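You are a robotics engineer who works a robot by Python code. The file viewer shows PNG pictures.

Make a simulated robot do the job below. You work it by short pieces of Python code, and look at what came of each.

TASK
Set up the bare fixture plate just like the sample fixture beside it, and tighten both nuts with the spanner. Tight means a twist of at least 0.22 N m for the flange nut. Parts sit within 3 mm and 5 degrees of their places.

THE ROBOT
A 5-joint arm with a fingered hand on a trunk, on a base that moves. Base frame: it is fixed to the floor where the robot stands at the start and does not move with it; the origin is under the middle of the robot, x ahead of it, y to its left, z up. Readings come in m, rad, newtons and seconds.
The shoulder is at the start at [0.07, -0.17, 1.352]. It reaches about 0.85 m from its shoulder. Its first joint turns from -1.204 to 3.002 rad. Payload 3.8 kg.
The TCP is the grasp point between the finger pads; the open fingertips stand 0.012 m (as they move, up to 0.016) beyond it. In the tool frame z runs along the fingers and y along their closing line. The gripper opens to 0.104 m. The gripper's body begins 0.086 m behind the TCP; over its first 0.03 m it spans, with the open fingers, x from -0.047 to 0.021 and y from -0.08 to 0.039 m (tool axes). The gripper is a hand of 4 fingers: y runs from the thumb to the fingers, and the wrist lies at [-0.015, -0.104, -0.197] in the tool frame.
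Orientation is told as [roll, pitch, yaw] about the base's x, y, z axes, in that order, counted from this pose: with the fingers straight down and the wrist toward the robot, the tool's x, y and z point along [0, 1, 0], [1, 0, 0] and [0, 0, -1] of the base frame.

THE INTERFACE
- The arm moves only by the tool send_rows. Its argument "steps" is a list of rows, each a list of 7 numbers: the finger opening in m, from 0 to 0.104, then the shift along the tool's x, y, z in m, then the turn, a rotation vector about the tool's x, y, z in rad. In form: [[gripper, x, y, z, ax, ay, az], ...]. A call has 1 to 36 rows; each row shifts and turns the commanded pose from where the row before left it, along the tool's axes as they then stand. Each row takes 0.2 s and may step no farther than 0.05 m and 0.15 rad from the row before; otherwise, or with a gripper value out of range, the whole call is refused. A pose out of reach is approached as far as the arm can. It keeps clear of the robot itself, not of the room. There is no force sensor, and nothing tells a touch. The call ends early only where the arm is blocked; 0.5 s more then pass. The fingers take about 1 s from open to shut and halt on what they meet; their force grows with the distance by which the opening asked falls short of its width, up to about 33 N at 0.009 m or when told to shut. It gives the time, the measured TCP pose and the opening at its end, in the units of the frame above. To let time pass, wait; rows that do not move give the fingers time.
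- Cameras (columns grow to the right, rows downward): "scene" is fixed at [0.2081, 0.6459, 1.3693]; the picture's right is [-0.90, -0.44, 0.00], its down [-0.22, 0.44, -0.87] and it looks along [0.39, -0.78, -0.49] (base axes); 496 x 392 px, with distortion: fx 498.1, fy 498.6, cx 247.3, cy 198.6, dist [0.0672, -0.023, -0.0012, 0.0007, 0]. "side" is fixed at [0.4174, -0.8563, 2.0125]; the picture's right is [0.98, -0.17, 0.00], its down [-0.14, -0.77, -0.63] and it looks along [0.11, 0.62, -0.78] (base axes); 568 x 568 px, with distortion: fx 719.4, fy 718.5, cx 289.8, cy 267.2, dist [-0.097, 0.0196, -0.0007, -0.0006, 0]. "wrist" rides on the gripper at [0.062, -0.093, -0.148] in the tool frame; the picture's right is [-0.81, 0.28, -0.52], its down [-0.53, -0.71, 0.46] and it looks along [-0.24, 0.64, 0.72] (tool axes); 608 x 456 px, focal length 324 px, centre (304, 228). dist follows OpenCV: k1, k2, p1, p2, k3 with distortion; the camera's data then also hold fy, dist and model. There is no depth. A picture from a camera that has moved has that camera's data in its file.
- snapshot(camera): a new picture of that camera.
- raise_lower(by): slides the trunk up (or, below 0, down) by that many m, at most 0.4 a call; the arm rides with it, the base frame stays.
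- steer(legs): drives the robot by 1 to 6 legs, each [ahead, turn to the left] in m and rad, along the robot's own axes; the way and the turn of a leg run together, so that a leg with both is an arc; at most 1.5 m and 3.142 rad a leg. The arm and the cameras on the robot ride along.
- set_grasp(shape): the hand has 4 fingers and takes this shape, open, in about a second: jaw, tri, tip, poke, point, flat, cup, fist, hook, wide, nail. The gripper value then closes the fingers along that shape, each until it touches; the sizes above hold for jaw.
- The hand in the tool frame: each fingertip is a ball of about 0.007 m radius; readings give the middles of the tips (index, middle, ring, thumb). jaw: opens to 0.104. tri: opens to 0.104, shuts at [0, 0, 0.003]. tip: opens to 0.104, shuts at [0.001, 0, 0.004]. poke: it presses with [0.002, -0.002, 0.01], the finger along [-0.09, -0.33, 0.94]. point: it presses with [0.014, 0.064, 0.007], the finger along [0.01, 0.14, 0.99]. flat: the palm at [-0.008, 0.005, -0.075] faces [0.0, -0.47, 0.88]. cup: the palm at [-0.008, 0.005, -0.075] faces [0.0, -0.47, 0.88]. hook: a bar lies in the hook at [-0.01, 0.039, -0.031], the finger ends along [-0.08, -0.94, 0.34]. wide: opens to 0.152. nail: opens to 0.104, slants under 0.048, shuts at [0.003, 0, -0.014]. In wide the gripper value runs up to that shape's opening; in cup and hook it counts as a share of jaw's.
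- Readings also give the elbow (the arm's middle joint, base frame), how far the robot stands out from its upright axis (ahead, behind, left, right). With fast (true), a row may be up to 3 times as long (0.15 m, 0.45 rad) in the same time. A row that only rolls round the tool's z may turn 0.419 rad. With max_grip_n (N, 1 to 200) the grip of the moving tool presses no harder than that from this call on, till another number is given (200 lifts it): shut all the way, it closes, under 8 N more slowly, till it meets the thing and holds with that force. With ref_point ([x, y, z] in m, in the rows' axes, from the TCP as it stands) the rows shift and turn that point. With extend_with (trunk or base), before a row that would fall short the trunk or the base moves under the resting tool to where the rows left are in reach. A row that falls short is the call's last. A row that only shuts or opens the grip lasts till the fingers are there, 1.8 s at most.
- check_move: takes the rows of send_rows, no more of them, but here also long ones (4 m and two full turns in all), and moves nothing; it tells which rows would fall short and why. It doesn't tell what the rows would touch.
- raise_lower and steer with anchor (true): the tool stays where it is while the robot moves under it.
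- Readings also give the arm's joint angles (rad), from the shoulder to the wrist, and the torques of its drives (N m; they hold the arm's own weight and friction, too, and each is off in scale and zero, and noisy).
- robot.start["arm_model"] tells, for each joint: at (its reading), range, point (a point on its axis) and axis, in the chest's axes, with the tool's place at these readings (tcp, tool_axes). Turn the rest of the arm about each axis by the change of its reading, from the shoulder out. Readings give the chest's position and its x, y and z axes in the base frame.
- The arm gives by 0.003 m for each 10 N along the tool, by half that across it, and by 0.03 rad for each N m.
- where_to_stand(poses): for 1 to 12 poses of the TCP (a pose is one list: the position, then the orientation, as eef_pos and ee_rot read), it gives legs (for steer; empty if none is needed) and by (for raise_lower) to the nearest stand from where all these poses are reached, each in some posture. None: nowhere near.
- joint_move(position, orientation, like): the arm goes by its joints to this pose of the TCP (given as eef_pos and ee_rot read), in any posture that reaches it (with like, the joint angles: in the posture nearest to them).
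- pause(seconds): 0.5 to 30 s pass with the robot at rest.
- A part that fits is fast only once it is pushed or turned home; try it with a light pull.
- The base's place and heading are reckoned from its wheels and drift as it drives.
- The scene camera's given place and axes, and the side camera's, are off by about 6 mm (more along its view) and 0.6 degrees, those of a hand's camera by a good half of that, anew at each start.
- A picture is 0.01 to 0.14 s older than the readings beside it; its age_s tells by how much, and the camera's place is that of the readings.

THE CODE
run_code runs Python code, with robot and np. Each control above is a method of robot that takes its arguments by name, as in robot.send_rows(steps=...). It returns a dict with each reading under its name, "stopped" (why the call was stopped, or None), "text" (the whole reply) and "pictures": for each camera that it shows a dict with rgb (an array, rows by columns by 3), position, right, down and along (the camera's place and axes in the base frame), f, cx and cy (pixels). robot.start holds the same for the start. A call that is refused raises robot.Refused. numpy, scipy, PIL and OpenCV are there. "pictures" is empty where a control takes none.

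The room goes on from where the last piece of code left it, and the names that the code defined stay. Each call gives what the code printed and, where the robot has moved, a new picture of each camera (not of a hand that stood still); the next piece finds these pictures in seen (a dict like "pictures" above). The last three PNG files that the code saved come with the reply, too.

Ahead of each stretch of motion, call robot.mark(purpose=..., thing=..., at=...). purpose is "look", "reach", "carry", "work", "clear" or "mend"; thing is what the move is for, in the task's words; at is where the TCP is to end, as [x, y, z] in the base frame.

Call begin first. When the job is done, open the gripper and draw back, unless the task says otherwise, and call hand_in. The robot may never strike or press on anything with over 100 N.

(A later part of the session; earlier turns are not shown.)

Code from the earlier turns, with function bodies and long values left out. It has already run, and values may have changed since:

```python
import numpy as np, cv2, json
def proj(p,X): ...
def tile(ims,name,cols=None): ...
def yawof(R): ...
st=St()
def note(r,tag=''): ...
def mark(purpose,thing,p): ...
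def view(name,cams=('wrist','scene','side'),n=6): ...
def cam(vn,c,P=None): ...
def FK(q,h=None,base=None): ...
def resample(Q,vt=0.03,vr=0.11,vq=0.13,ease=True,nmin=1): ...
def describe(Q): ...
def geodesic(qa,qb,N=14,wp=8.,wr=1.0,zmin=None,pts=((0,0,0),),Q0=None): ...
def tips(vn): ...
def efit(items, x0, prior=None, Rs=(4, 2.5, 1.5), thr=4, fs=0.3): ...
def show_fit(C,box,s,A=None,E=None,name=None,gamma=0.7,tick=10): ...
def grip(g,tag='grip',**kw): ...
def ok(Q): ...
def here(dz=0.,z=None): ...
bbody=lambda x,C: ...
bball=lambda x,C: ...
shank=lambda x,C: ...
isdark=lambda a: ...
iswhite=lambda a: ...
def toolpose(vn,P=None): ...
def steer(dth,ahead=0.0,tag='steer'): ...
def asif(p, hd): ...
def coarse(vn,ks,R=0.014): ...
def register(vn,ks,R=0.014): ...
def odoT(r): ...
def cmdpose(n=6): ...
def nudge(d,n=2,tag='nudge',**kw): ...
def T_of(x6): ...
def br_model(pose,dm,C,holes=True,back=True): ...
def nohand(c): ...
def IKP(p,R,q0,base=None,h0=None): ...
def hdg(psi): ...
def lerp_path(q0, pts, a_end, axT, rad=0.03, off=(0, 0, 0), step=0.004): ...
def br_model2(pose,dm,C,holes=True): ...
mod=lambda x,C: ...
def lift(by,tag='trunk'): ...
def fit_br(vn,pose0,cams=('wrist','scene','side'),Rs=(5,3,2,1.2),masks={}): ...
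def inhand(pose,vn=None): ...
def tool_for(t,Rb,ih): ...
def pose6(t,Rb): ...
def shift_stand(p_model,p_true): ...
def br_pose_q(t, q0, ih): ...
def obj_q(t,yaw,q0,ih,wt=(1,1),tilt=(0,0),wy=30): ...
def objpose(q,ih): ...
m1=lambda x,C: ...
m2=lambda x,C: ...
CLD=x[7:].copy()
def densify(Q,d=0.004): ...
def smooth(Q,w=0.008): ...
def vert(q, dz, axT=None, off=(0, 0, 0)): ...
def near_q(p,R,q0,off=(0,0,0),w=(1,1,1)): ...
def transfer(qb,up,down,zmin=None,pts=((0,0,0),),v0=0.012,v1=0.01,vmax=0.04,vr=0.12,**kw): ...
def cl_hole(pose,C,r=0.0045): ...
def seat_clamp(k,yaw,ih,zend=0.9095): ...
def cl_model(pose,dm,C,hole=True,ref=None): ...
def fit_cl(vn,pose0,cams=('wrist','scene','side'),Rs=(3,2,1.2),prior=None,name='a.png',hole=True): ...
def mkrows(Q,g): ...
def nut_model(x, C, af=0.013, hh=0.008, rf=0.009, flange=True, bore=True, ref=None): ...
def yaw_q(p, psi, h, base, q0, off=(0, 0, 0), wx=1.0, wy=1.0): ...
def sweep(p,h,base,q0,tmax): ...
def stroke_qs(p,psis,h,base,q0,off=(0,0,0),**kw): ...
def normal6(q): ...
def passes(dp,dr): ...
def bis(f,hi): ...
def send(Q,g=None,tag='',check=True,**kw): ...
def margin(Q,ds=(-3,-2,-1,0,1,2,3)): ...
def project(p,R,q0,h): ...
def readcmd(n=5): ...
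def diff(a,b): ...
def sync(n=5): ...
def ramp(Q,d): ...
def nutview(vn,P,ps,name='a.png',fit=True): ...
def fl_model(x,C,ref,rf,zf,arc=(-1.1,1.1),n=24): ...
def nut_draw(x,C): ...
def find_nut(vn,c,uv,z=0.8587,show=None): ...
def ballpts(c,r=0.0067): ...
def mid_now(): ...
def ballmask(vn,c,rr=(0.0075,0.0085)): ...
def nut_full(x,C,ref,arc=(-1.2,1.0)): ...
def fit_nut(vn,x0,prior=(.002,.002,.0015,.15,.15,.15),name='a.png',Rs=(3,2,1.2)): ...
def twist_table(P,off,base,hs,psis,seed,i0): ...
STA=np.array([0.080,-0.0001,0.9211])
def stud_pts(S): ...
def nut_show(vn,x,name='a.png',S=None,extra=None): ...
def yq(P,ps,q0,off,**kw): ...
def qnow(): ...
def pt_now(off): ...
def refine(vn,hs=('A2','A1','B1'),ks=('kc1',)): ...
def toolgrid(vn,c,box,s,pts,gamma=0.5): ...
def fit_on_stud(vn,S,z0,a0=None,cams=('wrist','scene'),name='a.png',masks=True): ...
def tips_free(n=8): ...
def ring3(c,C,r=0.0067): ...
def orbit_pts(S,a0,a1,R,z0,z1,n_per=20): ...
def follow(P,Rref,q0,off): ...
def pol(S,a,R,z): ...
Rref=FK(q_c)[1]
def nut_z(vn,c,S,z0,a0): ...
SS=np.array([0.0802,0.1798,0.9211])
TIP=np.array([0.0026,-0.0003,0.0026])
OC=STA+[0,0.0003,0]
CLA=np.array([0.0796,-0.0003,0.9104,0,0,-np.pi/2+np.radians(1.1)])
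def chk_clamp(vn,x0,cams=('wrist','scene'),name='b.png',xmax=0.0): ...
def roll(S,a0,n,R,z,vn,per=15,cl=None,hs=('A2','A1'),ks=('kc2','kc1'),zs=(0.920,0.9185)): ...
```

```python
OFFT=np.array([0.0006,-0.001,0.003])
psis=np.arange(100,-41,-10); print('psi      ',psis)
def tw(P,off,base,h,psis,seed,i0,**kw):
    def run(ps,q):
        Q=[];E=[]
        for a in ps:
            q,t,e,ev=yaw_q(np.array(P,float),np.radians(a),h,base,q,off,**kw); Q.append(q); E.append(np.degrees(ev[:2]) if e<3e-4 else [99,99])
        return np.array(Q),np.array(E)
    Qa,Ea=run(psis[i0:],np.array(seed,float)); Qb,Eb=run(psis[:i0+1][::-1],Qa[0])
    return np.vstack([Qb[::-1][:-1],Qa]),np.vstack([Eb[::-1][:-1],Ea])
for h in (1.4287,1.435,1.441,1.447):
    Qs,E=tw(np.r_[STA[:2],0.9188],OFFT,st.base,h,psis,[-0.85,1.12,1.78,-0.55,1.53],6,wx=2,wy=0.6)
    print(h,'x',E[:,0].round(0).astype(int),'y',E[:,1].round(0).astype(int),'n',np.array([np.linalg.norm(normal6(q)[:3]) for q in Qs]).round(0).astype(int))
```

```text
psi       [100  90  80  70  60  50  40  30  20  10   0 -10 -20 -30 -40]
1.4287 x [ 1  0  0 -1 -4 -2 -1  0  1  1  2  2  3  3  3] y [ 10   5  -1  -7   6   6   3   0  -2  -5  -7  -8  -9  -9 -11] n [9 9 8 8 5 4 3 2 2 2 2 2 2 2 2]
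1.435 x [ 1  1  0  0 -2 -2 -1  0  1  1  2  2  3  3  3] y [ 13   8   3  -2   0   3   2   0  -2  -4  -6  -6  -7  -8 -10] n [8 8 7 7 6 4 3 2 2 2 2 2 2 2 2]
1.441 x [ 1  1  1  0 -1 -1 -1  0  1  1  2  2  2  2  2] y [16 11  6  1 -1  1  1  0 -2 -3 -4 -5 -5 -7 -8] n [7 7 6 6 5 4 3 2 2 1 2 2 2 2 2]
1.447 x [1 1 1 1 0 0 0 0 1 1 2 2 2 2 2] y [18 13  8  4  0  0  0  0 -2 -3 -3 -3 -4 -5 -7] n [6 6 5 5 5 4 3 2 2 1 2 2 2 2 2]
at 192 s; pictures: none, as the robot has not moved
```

```python
mark('mend','flange nut',np.r_[STA[:2],0.922])
p,R=FK(st.q); m0=p+R@TIP
P=[m0+[-0.005,0,0.005],m0+[-0.006,0,0.010]]
Qa=follow(P,Rref,st.q,TIP)
qb=yq(np.r_[STA[:2],0.933],45,Qa[-1],OFFT,wx=1,wy=1)
G=geodesic(Qa[-1],qb,N=6); Qb=resample(G,vt=0.01,vr=0.13)
Q=np.vstack([Qa,Qb]); describe(Q); margin(Q)
send(Q,tag='off nut')
lift(0.0135)
r=robot.set_grasp(shape='tip'); st.g=0.104; note(r,'tip'); print(r['fingertips'],r['opening'])
view('v66',n=16); refine('v66',hs=('A2','A1','B1'),ks=('kc1','ks3'))
x=fit_on_stud('v66',STA,[0.9195],cams=('scene','wrist'),masks=False)
print(nut_z('v66','wrist',STA,x[2],np.degrees(x[5])),nut_z('v66','scene',STA,x[2],np.degrees(x[5])),nut_z('v66','wrist',SS,0.9185,30))
```

```text
[-0.85  1.11  1.94 -0.95  1.84] [ 0.075 -0.01   0.927] yaw 17 tilt 0.9
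[-0.87  1.14  1.96 -0.96  1.88] [ 0.074 -0.01   0.932] yaw 17 tilt 1.0
[-0.88  1.16  1.95 -0.93  1.87] [ 0.075 -0.009  0.932] yaw 19 tilt 0.6
[-0.91  1.21  1.94 -0.85  1.84] [ 0.077 -0.007  0.933] yaw 25 tilt 1.1
[-0.95  1.28  1.92 -0.76  1.81] [ 0.078 -0.004  0.934] yaw 32 tilt 2.6
[-0.99  1.34  1.9  -0.68  1.77] [ 0.08  -0.002  0.935] yaw 38 tilt 4.3
[-1.01  1.39  1.88 -0.61  1.75] [ 0.081 -0.     0.936] yaw 43 tilt 5.6
[-1.02  1.41  1.88 -0.59  1.74] [0.081 0.001 0.936] yaw 45 tilt 6.1
margin  -3:ok -2:ok -1:ok 0:ok 1:ok 2:ok 3:NO
[off nut] t=193.8 stop=None eef=[0.493, 0.2543, 0.9359] open=0.0001 dq=[ 0.0028 -0.007   0.0042 -0.0051 -0.0044] chest=[0.0002, -0.0005, 1.4286] odo=[0.0014, 0.0039, 1.538]
   reached-planned mm [-1.6 -0.1 -0.4]
[trunk] t=194.7 stop=None eef=[0.4929, 0.2548, 0.9478] open=0.0001 dq=[-0.0002 -0.002   0.0022 -0.0031  0.0026] chest=[0.0004, -0.0008, 1.4416] odo=[0.0014, 0.0039, 1.538]
[-0.894, 0.046]
sync: reported-projected [ 0.4  0.1 -0.5 -0.1  0.4 -0.1] projected-read [ 0.2  0.3  0.3 -1.4  1.   3.9]
[tip] t=195.6 stop=None eef=[0.4927, 0.255, 0.948] open=0.0943 dq=[ 0.0004 -0.0016 -0.0014 -0.0013  0.0026] chest=[0.0001, -0.0007, 1.4416] odo=[0.0014, 0.0039, 1.538]
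[[0.0013, 0.0578, 0.0017], [-0.009, -0.004, -0.047], [-0.0249, -0.0067, -0.0553], [0.0001, -0.0574, 0.0019]] 0.0943
{'A2': ((0.51, -1.0), True), 'A1': ((0.42, -0.84), True), 'B1': ((0.28, -0.92), True), 'kc1': ((0.41, -0.69), True), 'ks3': ((1.05, -0.82), True)}
D [-0.0003  0.0009 -0.0005  0.0005  0.0004  0.0017]
nut top z 0.9199 flats 21.0 off [0.  0.1] res 0.20 n 124
(np.float64(0.9201), np.float64(20.5), np.float64(0.3)) (np.float64(0.9199), np.float64(21.6), np.float64(0.21)) (np.float64(0.9182), np.float64(31.2), np.float64(0.34))
at 199 s; pictures: scene, wrist, side, a.png
```

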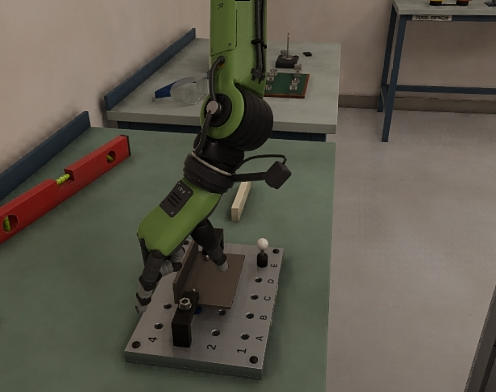

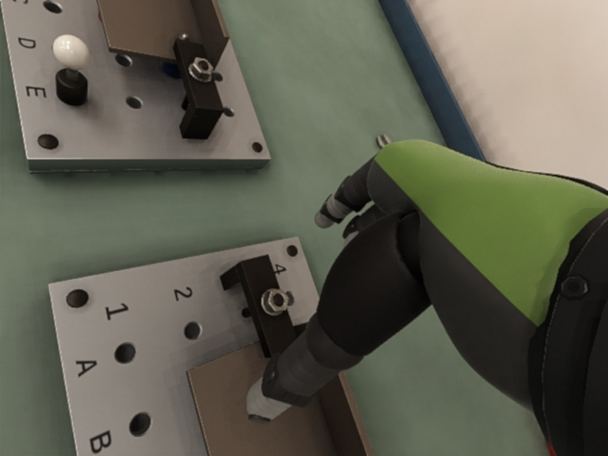

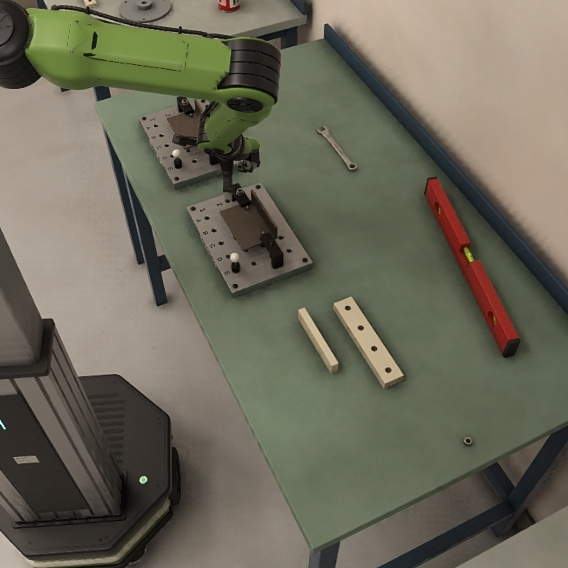

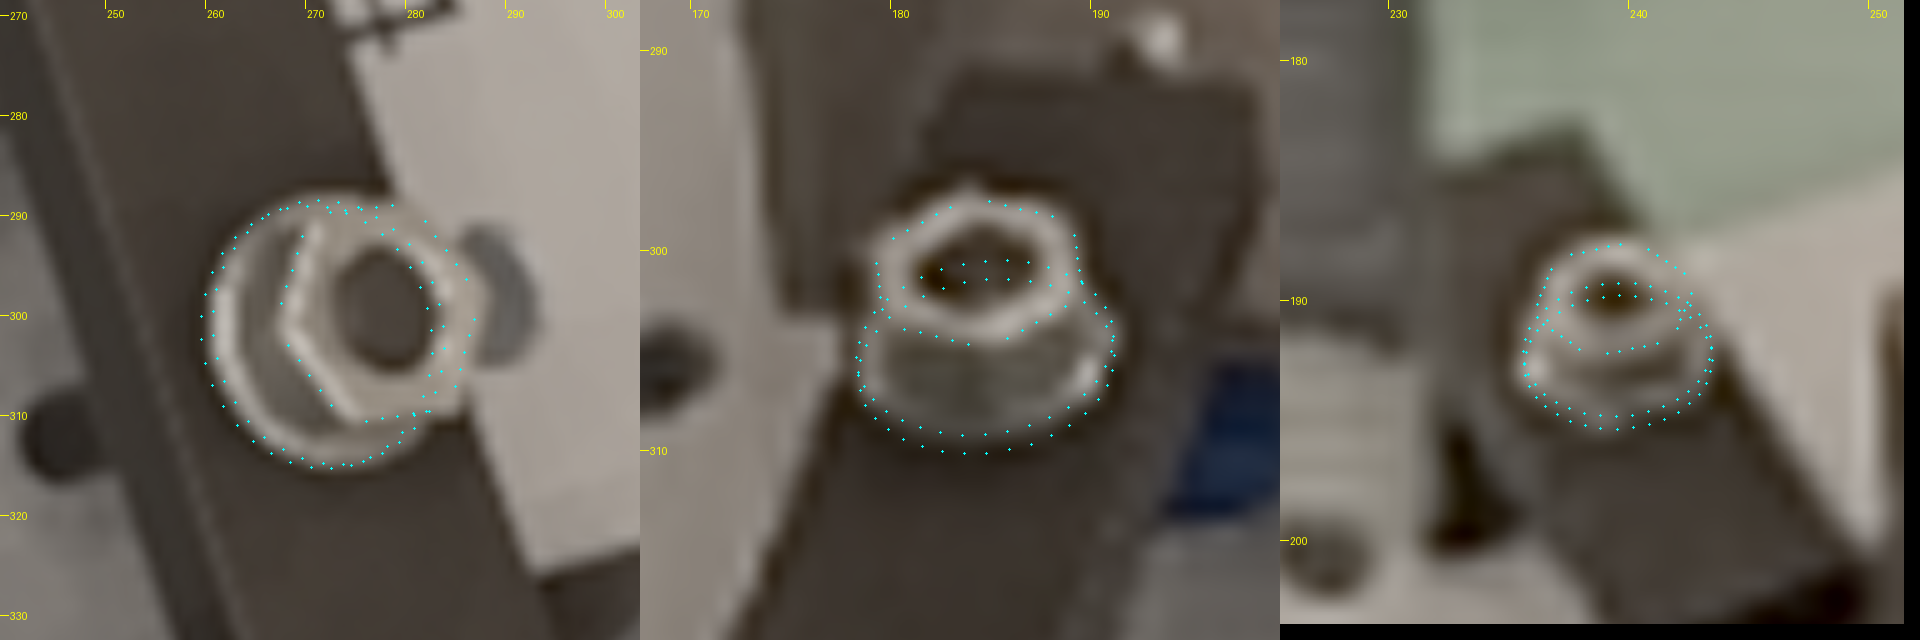

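```python
def ring_qs(S,ps0,ps1,z0,z1,q0,off,step=8.0,ease=True,**kw):
    T=abs(ps1-ps0)/step; n=int(np.ceil(T+1)); v=np.minimum(1,np.minimum(np.arange(n)+1.0,np.arange(n)[::-1]+0.8)/2.0); s=np.cumsum(v)/v.sum()
    Q=[];q=np.array(q0); prev=0
    for si in s:
        for sj in np.linspace(prev,si,4)[1:]: q=yq(np.r_[S[:2],z0+(z1-z0)*sj],ps0+(ps1-ps0)*sj,q,off,**kw)
        Q.append(q); prev=si
    return np.array(Q)
WK=dict(wx=2,wy=0.6)
SC=STA+[0,0.0005,0]
qb=yq(np.r_[SC[:2],0.9196],81,[-0.95,1.28,1.62,0.03,1.19],OFFT,**WK)
Qa=transfer(qb,0,0.012,v0=0.008,v1=0.004,vmax=0.012,vr=0.12); describe(Qa)
ga=np.interp(np.arange(len(Qa)),[-1,len(Qa)-4],[0.104,0.023])
Qt=ring_qs(SC,81,-22,0.9196,0.9194,qb,OFFT,**WK); print(len(Qt),np.abs(np.diff(np.vstack([qb,Qt]),axis=0)).max(0))
print(ok(np.vstack([Qa,Qt])))
mark('reach','flange nut',np.r_[STA[:2],0.9226])
send(Qa,ga,tag='round nut',max_grip_n=20)
view('v67',n=8); refine('v67'); print(tips('v67')[[0,3]]-STA,st.r['fingertips'])
nut_show('v67',x)
```

```text
[-1.02  1.4   1.86 -0.55  1.69] [0.08  0.001 0.947] yaw 48 tilt 6.4
[-1.01  1.39  1.82 -0.45  1.58] [0.081 0.002 0.943] yaw 54 tilt 6.7
[-1.    1.38  1.79 -0.35  1.47] [0.081 0.002 0.94 ] yaw 61 tilt 6.6
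[-1.    1.37  1.75 -0.26  1.37] [0.081 0.002 0.938] yaw 67 tilt 6.3
[-0.99  1.36  1.71 -0.16  1.26] [0.081 0.002 0.936] yaw 74 tilt 5.7
[-0.98  1.33  1.67 -0.06  1.14] [0.081 0.001 0.934] yaw 80 tilt 5.2
[-0.94  1.27  1.65 -0.03  1.05] [0.081 0.001 0.928] yaw 81 tilt 5.5
[-0.92  1.23  1.64 -0.03  1.01] [0.081 0.001 0.924] yaw 81 tilt 6.1
[-0.91  1.21  1.64 -0.03  1.  ] [0.08  0.001 0.923] yaw 81 tilt 6.4
14 [0.0598 0.0523 0.0625 0.1755 0.1488]
every row is in reach
[round nut] t=203.3 stop=None eef=[0.4932, 0.2573, 0.9241] open=0.0191 dq=[ 0.0011  0.     -0.002   0.0029 -0.0026] chest=[0.0001, -0.0003, 1.4418] odo=[0.0014, 0.0039, 1.538]
   reached-planned mm [0.6 0.3 0.4]
{'A2': ((0.14, 0.49), True), 'A1': ((0.2, 0.44), True), 'B1': ((0.13, 0.27), True), 'kc1': ((0.2, 0.67), True)}
D [-0.0002 -0.0002 -0.0004 -0.0007 -0.0004  0.0007]
[[ 0.0025  0.0144 -0.0008]
 [-0.0006 -0.014  -0.0007]] [[0.0006, 0.013, 0.0025], [-0.0092, -0.0037, -0.0491], [-0.0247, -0.007, -0.0568], [-0.0007, -0.0156, 0.0021]]
at 203 s; pictures: scene, wrist, side, a.png
```

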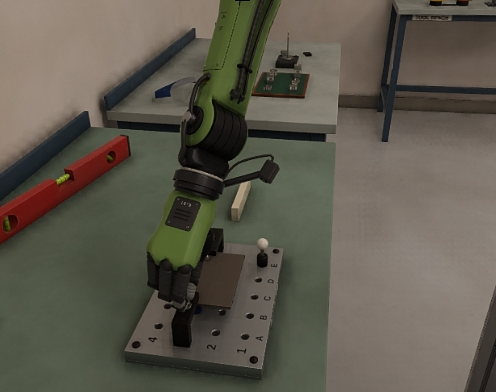

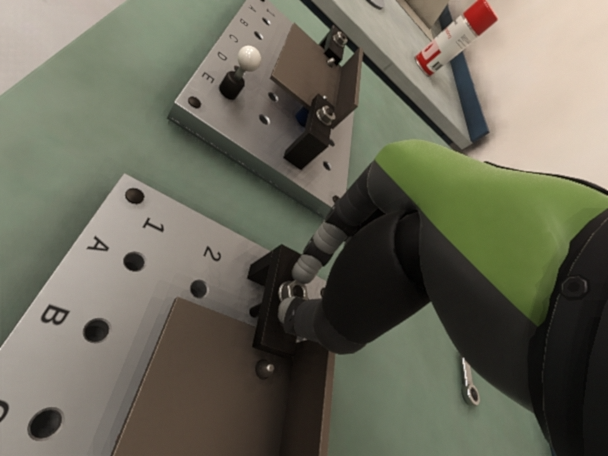

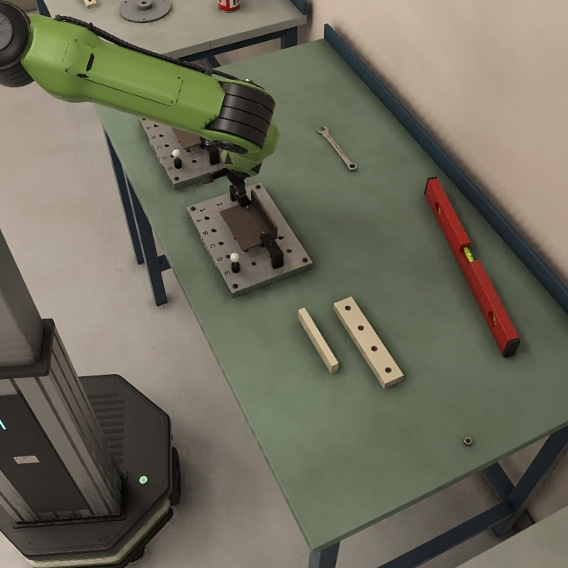

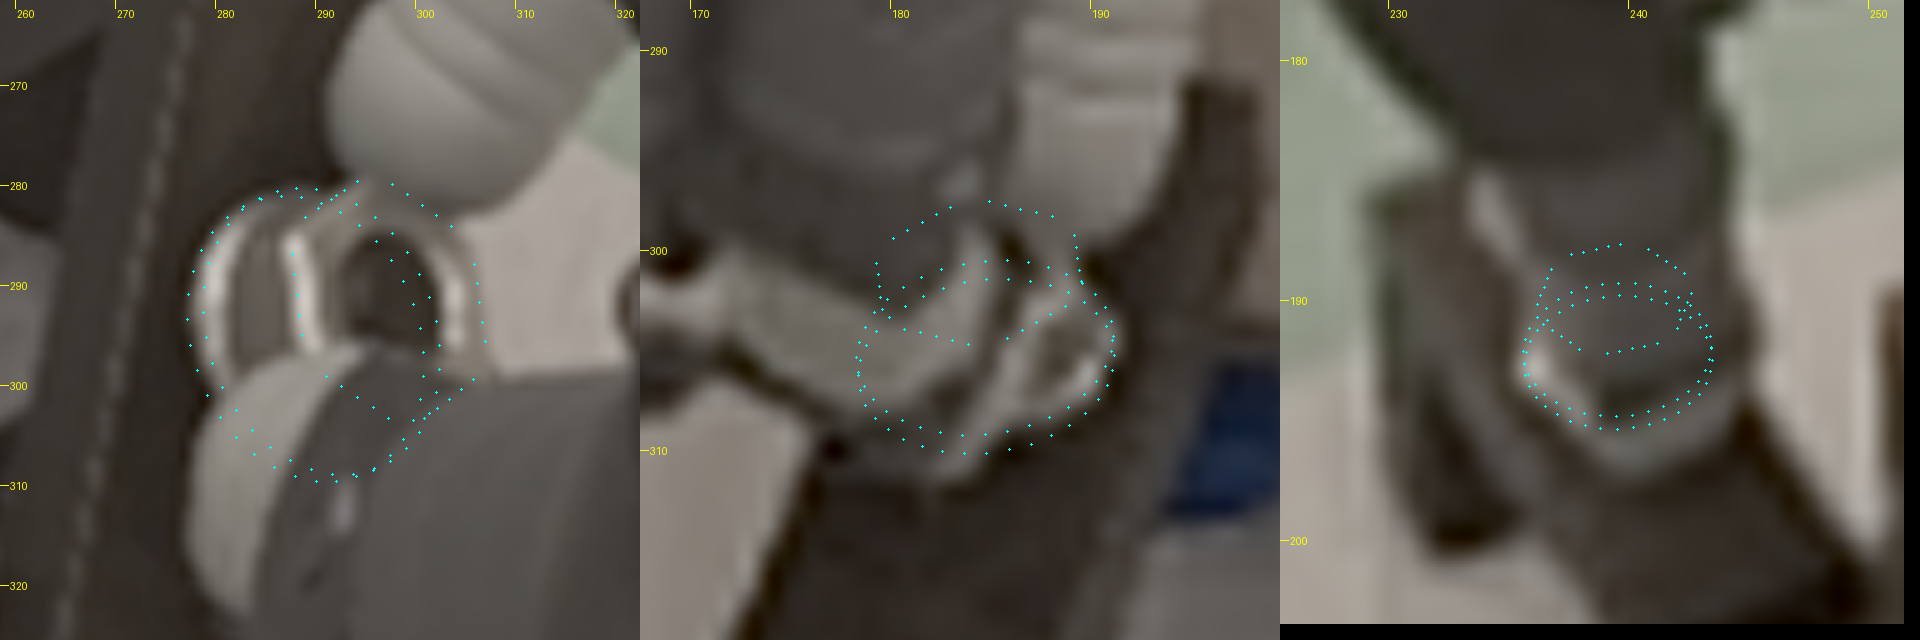

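```python
OFFT=np.array([0.0003,-0.0012,0.0026])
mark('work','flange nut',np.r_[STA[:2],0.922])
SC=STA+[0,0.0002,0]
Qt=ring_qs(SC,81,-22,0.9192,0.9190,st.q,OFFT,**WK)
Q=np.vstack([st.q,Qt,Qt[-1]]); g=[0]*(len(Qt)+1)+[0.023]
send(Q,g,tag='twist 1',max_grip_n=5)
def look_nut(vn,S,zs,hs=('A2','A1'),ks=('kc2','kc1'),cl=None):
    view(vn,n=12); refine(vn,hs=hs,ks=ks); print('tips',tips(vn)[[0,3]]-S,st.r['joint torques'])
    x=fit_on_stud(vn,S,list(zs),cams=('scene','wrist'),masks=True)
    print(nut_z(vn,'wrist',S,x[2],np.degrees(x[5])),nut_z(vn,'scene',S,x[2],np.degrees(x[5])))
    if cl is not None: chk_clamp(vn,cl)
    return x
x=look_nut('v68',STA,(0.9196,0.9185),hs=('A2','A4'),cl=CLA)
```

```text
Traceback (most recent call last):
  File "code148", line 6, in <module>
    send(Q,g,tag='twist 1',max_grip_n=5)
    ~~~~^^^^^^^^^^^^^^^^^^^^^^^^^^^^^^^^
  File "code82", line 14, in send
    r=robot.send_rows(steps=rows,**kw); st.q=Q[i:i+36][-1].copy(); st.cmd=fk(st.q,st.h); st.g=float(g[i:i+36][-1]); note(r,tag)
Refused: row 3 steps farther than a row can; nothing moved
at 203 s; pictures: scene, wrist, side
```

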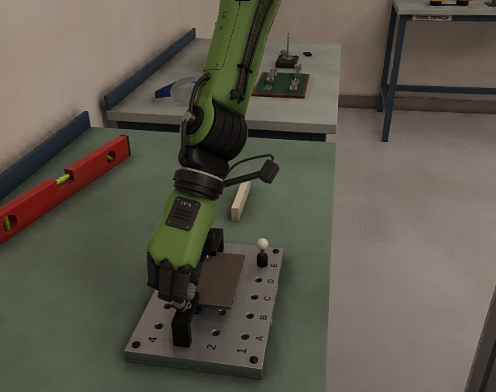

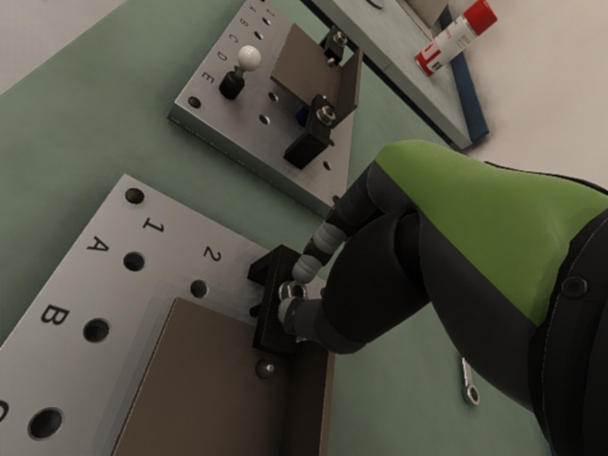

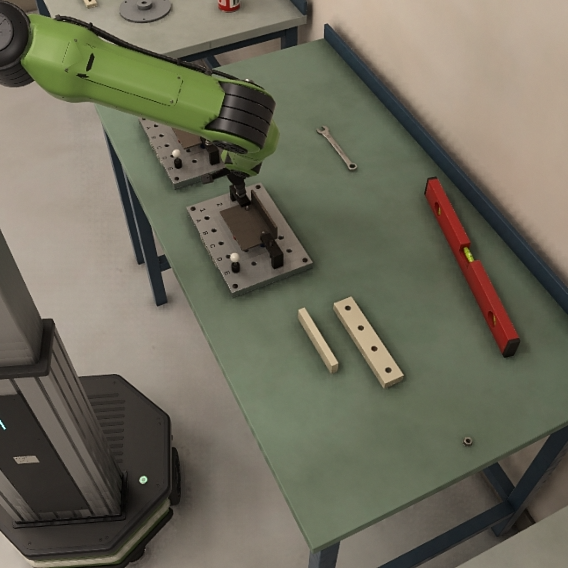

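```python
def look_nut(vn,S,zs,hs=('A2','A1'),ks=('kc2','kc1'),cl=None):
    view(vn,n=12); refine(vn,hs=hs,ks=ks); print('tips',tips(vn)[[0,3]]-S,st.r['joint torques'])
    x=fit_on_stud(vn,S,list(zs),cams=('scene','wrist'),masks=True)
    print(nut_z(vn,'wrist',S,x[2],np.degrees(x[5])),nut_z(vn,'scene',S,x[2],np.degrees(x[5])))
    if cl is not None: chk_clamp(vn,cl)
    return x
Qt=ring_qs(SC,81,-22,0.9192,0.9190,st.q,OFFT,step=7,**WK)
print(np.linalg.norm(np.array(mkrows(Qt,0))[:,4:],axis=1).max())
grip(0,'pinch',max_grip_n=5)
send(np.vstack([Qt,Qt[-1]]),[0]*len(Qt)+[0.024],tag='twist 1')
x=look_nut('v68',STA,(0.9196,0.9185),hs=('A2','A4'),cl=CLA)
```

```text
0.13320715457544857
[pinch] t=204.6 stop=None eef=[0.4931, 0.2572, 0.9241] open=0.0081 dq=[-0.0009  0.003  -0.      0.0009 -0.0006] chest=[0.0003, -0.0001, 1.4417] odo=[0.0014, 0.0039, 1.538]
[[0.0013, 0.009, 0.0032], [-0.0087, -0.0035, -0.0507], [-0.0246, -0.0074, -0.0609], [-0.0001, -0.0137, 0.0023]]
[twist 1] t=209.3 stop=None eef=[0.4937, 0.2541, 0.92] open=0.0233 dq=[ 0.0041 -0.0035 -0.0019 -0.0019 -0.0066] chest=[-0.0001, -0.0006, 1.4408] odo=[0.0014, 0.0039, 1.538]
   reached-planned mm [-0.5  0.7 -1.6]
{'A2': ((0.25, 0.0), True), 'A4': ((0.65, -0.13), True), 'kc2': ((0.28, -0.28), True)}
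D [-0.0003  0.0001 -0.0001  0.0002  0.0007  0.0007]
tips [[ 0.0176 -0.0064 -0.0046]
 [-0.0183  0.0073 -0.0045]] [0.79, 9.8, 0.08, 3.4, 0.09, -0.15, 0.07]
nut top z 0.9203 flats 42.3 off [-0.2  0.5] res 0.23 n 119
(np.float64(0.9195), np.float64(46.6), np.float64(0.33)) (np.float64(0.9198), np.float64(43.9), np.float64(0.24))
v68 clamp [0.0796 0.0002] yaw off 1.0 0.14 100
at 209 s; pictures: scene, wrist, side, a.png, b.png
```

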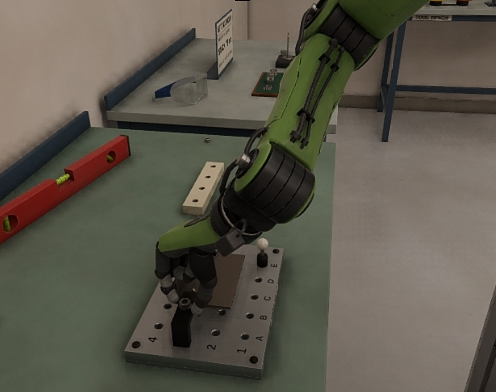

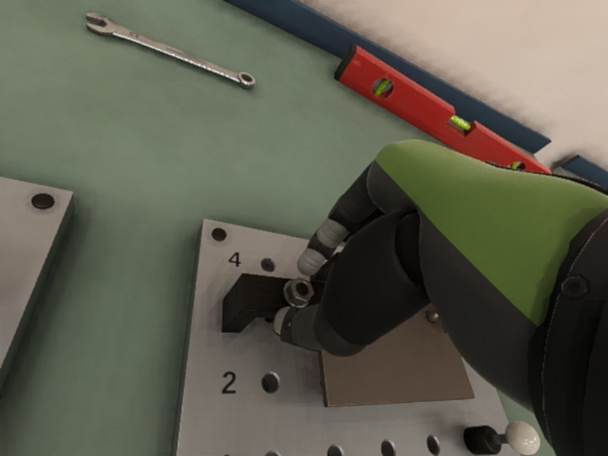

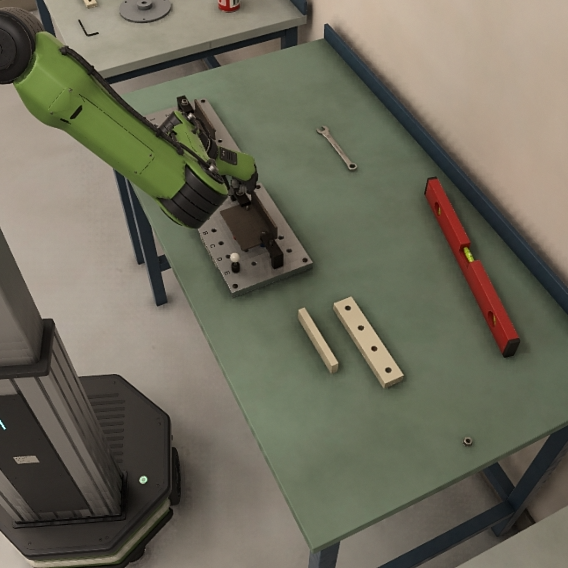

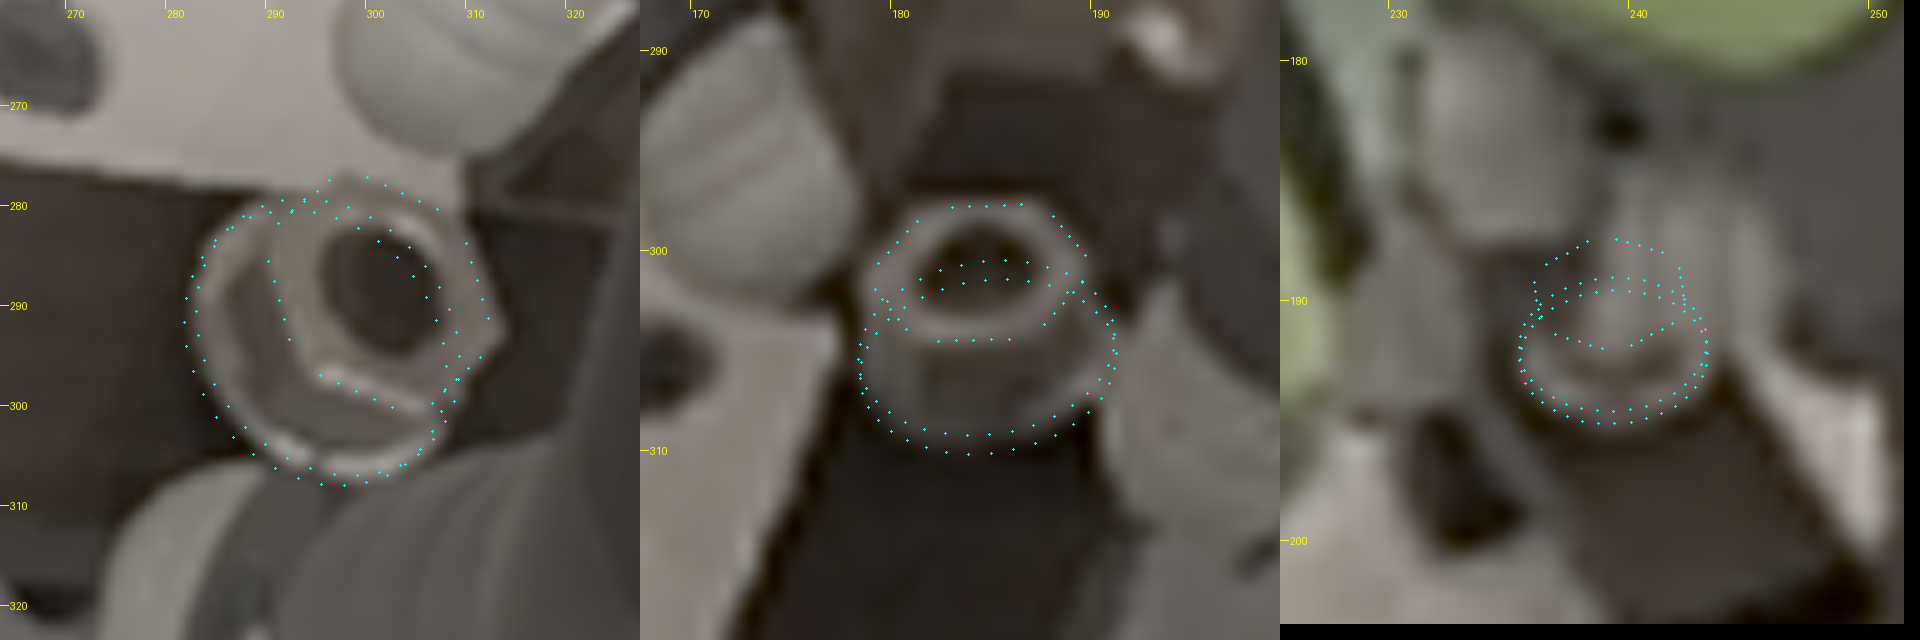

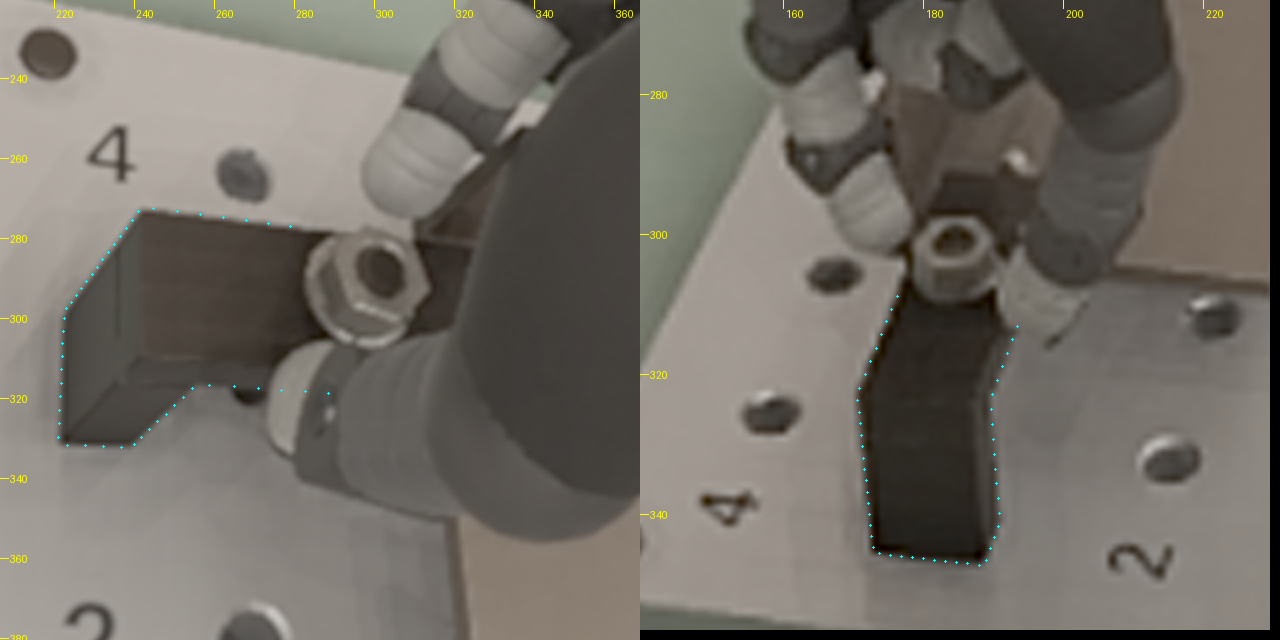

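```python
def back_qs(S,ps0,ps1,z0,zup,z1,q0,off,step=14,**kw):
    T=abs(ps1-ps0)/step; n=int(np.ceil(T+2)); v=np.minimum(1,np.minimum(np.arange(n)+0.8,np.arange(n)[::-1]+0.5)/2.5); s=np.cumsum(v)/v.sum()
    zz=np.interp(np.arange(n),[-1,1,n-3,n-1],[z0,zup,zup,z1]); Q=[];q=np.array(q0); prev=0
    for si,z in zip(s,zz):
        for sj in np.linspace(prev,si,5)[1:]: q=yq(np.r_[S[:2],z],ps0+(ps1-ps0)*sj,q,off,**kw)
        Q.append(q); prev=si
    return np.array(Q)
def cycle(S,psA,psB,z,zup,tag,gopen=0.024,f=5,off=None,zend=None):
    off=OFFT if off is None else off
    p,R=FK(st.q); ps=np.degrees(yawof(R)); z0=(p+R@off)[2]
    Qb=back_qs(S,ps,psA,z0,zup,z,st.q,off,**WK); send(Qb,tag='back',fast=True)
    print('   tips',(mid_now()[1]-S).round(4).tolist())
    grip(0,'pinch',max_grip_n=f)
    Qt=ring_qs(S,psA,psB,z,z+0.0006 if zend is None else zend,st.q,off,step=8.5,**WK)
    return send(np.vstack([Qt,Qt[-1]]),[0]*len(Qt)+[gopen],tag=tag,fast=True)
cycle(SC,98,-22,0.9192,0.9232,'twist 2')
x=look_nut('v69',STA,(0.9192,),hs=('A2','A4'),cl=CLA)
```

```text
[back] t=211.9 stop=None eef=[0.4909, 0.2547, 0.923] open=0.0234 dq=[-0.0002 -0.0021 -0.0012  0.0036 -0.0041] chest=[-0.001, -0.0008, 1.4421] odo=[0.0014, 0.0039, 1.538]
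   reached-planned mm [-0.5 -0.4  0.9]
   tips [[-0.003, 0.0192, -0.0021], [0.0027, -0.0189, -0.0011]]
[pinch] t=213.0 stop=None eef=[0.4908, 0.257, 0.9231] open=0.0066 dq=[ 0.0018 -0.0011 -0.0012  0.0056 -0.0041] chest=[0.0, -0.0, 1.4425] odo=[0.0014, 0.0039, 1.538]
[[0.001, 0.0083, 0.0039], [-0.0081, -0.0031, -0.0484], [-0.0246, -0.0077, -0.0566], [-0.0011, -0.0161, 0.003]]
[twist 2] t=217.7 stop=None eef=[0.4935, 0.2546, 0.9206] open=0.0255 dq=[ 0.0012 -0.0013 -0.0012 -0.0026 -0.003 ] chest=[0.0008, 0.0009, 1.442] odo=[0.0014, 0.0039, 1.538]
   reached-planned mm [-0.1 -0.5 -0.4]
{'A2': ((0.8, -0.8), True), 'A4': ((1.4, -1.22), True), 'kc2': ((1.49, -0.89), True)}
D [-0.0006  0.0006 -0.0009  0.0003  0.0016  0.0014]
tips [[ 0.0188 -0.0085 -0.0029]
 [-0.0189  0.0067 -0.0041]] [1.36, 8.78, -0.18, 3.21, 0.06, -0.17, 0.07]
nut top z 0.9198 flats 44.7 off [-0.   0.5] res 0.28 n 119
(np.float64(0.9194), np.float64(49.5), np.float64(0.41)) (np.float64(0.9193), np.float64(50.5), np.float64(0.26))
v69 clamp [0.0797 0.0001] yaw off 0.2 0.12 101
at 218 s; pictures: scene, wrist, side, a.png, b.png
```

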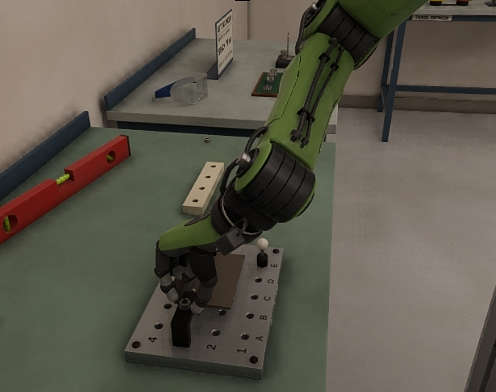

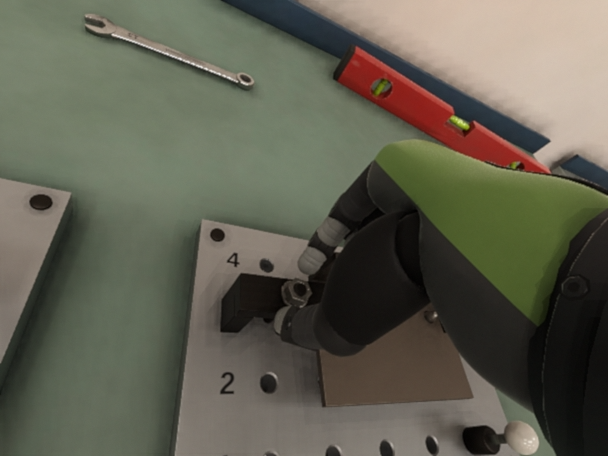

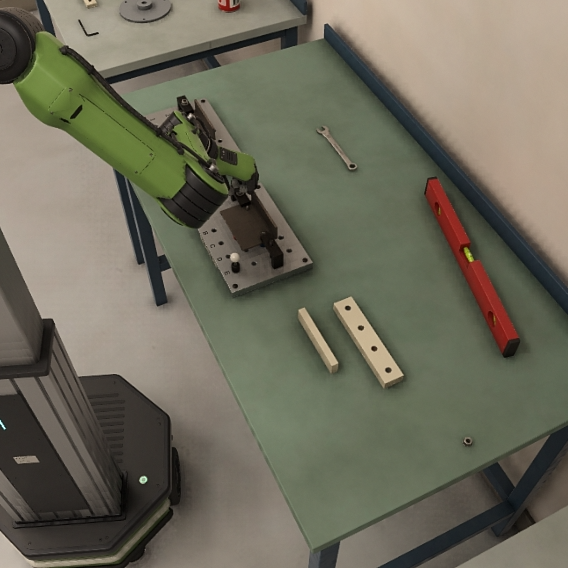

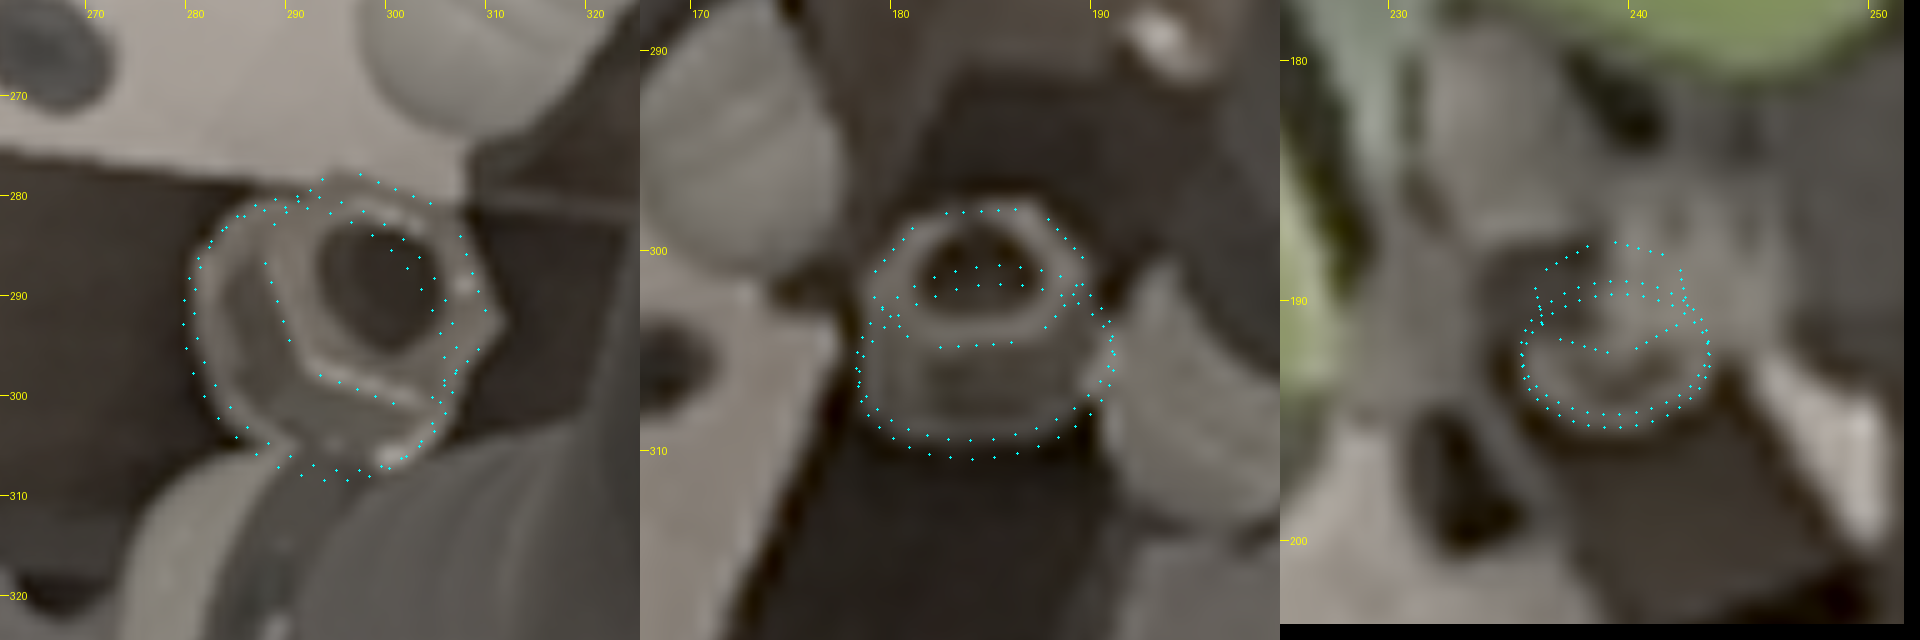

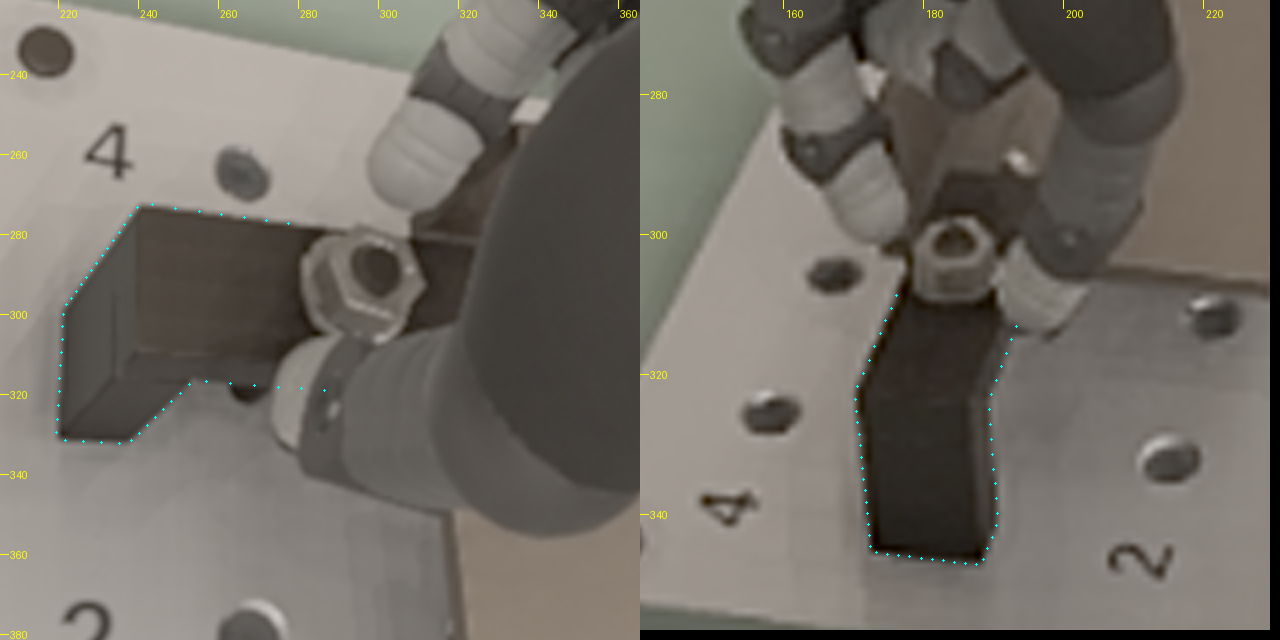

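```python
cycle(SC,98,-22,0.9195,0.9232,'twist 3')
x=look_nut('v70',STA,(0.9190,),hs=('A2','A4'),cl=CLA)
```

```text
[back] t=220.3 stop=None eef=[0.4904, 0.2552, 0.9233] open=0.0264 dq=[-0.0042  0.0057  0.0035  0.001   0.0022] chest=[-0.0008, -0.0018, 1.4411] odo=[0.0014, 0.0039, 1.538]
   reached-planned mm [-1.1  0.2 -0.2]
   tips [[-0.0031, 0.0215, -0.0023], [0.0028, -0.0188, -0.0026]]
[pinch] t=222.0 stop=None eef=[0.4906, 0.255, 0.9232] open=0.0074 dq=[-0.0052  0.0087  0.0055 -0.001   0.0042] chest=[-0.0007, -0.0017, 1.441] odo=[0.0014, 0.0039, 1.538]
[[0.0013, 0.0087, 0.0041], [-0.0096, -0.0041, -0.052], [-0.0244, -0.0069, -0.0592], [-0.0007, -0.0147, 0.0033]]
[twist 3] t=226.7 stop=None eef=[0.4931, 0.2545, 0.9219] open=0.0228 dq=[ 0.0007 -0.0029  0.0021 -0.0045 -0.0029] chest=[0.0008, 0.0007, 1.4402] odo=[0.0014, 0.0039, 1.538]
   reached-planned mm [-1.4 -0.1 -1.1]
{'A2': ((-0.26, -0.53), True), 'A4': ((0.19, -0.87), True), 'kc2': ((0.29, -0.71), True)}
D [ 0.0003  0.0004 -0.0005  0.0001  0.0008  0.0015]
tips [[ 0.0175 -0.0076 -0.003 ]
 [-0.0186  0.0073 -0.0035]] [1.18, 9.5, -0.08, 3.51, 0.1, -0.16, 0.09]
nut top z 0.9188 flats 47.2 off [0.1 0.2] res 0.26 n 117
(np.float64(0.9189), np.float64(50.4), np.float64(0.41)) (np.float64(0.9187), np.float64(50.7), np.float64(0.29))
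v70 clamp [0.0795 0.0006] yaw off -1.4 0.12 101
at 227 s; pictures: scene, wrist, side, a.png, b.png
```

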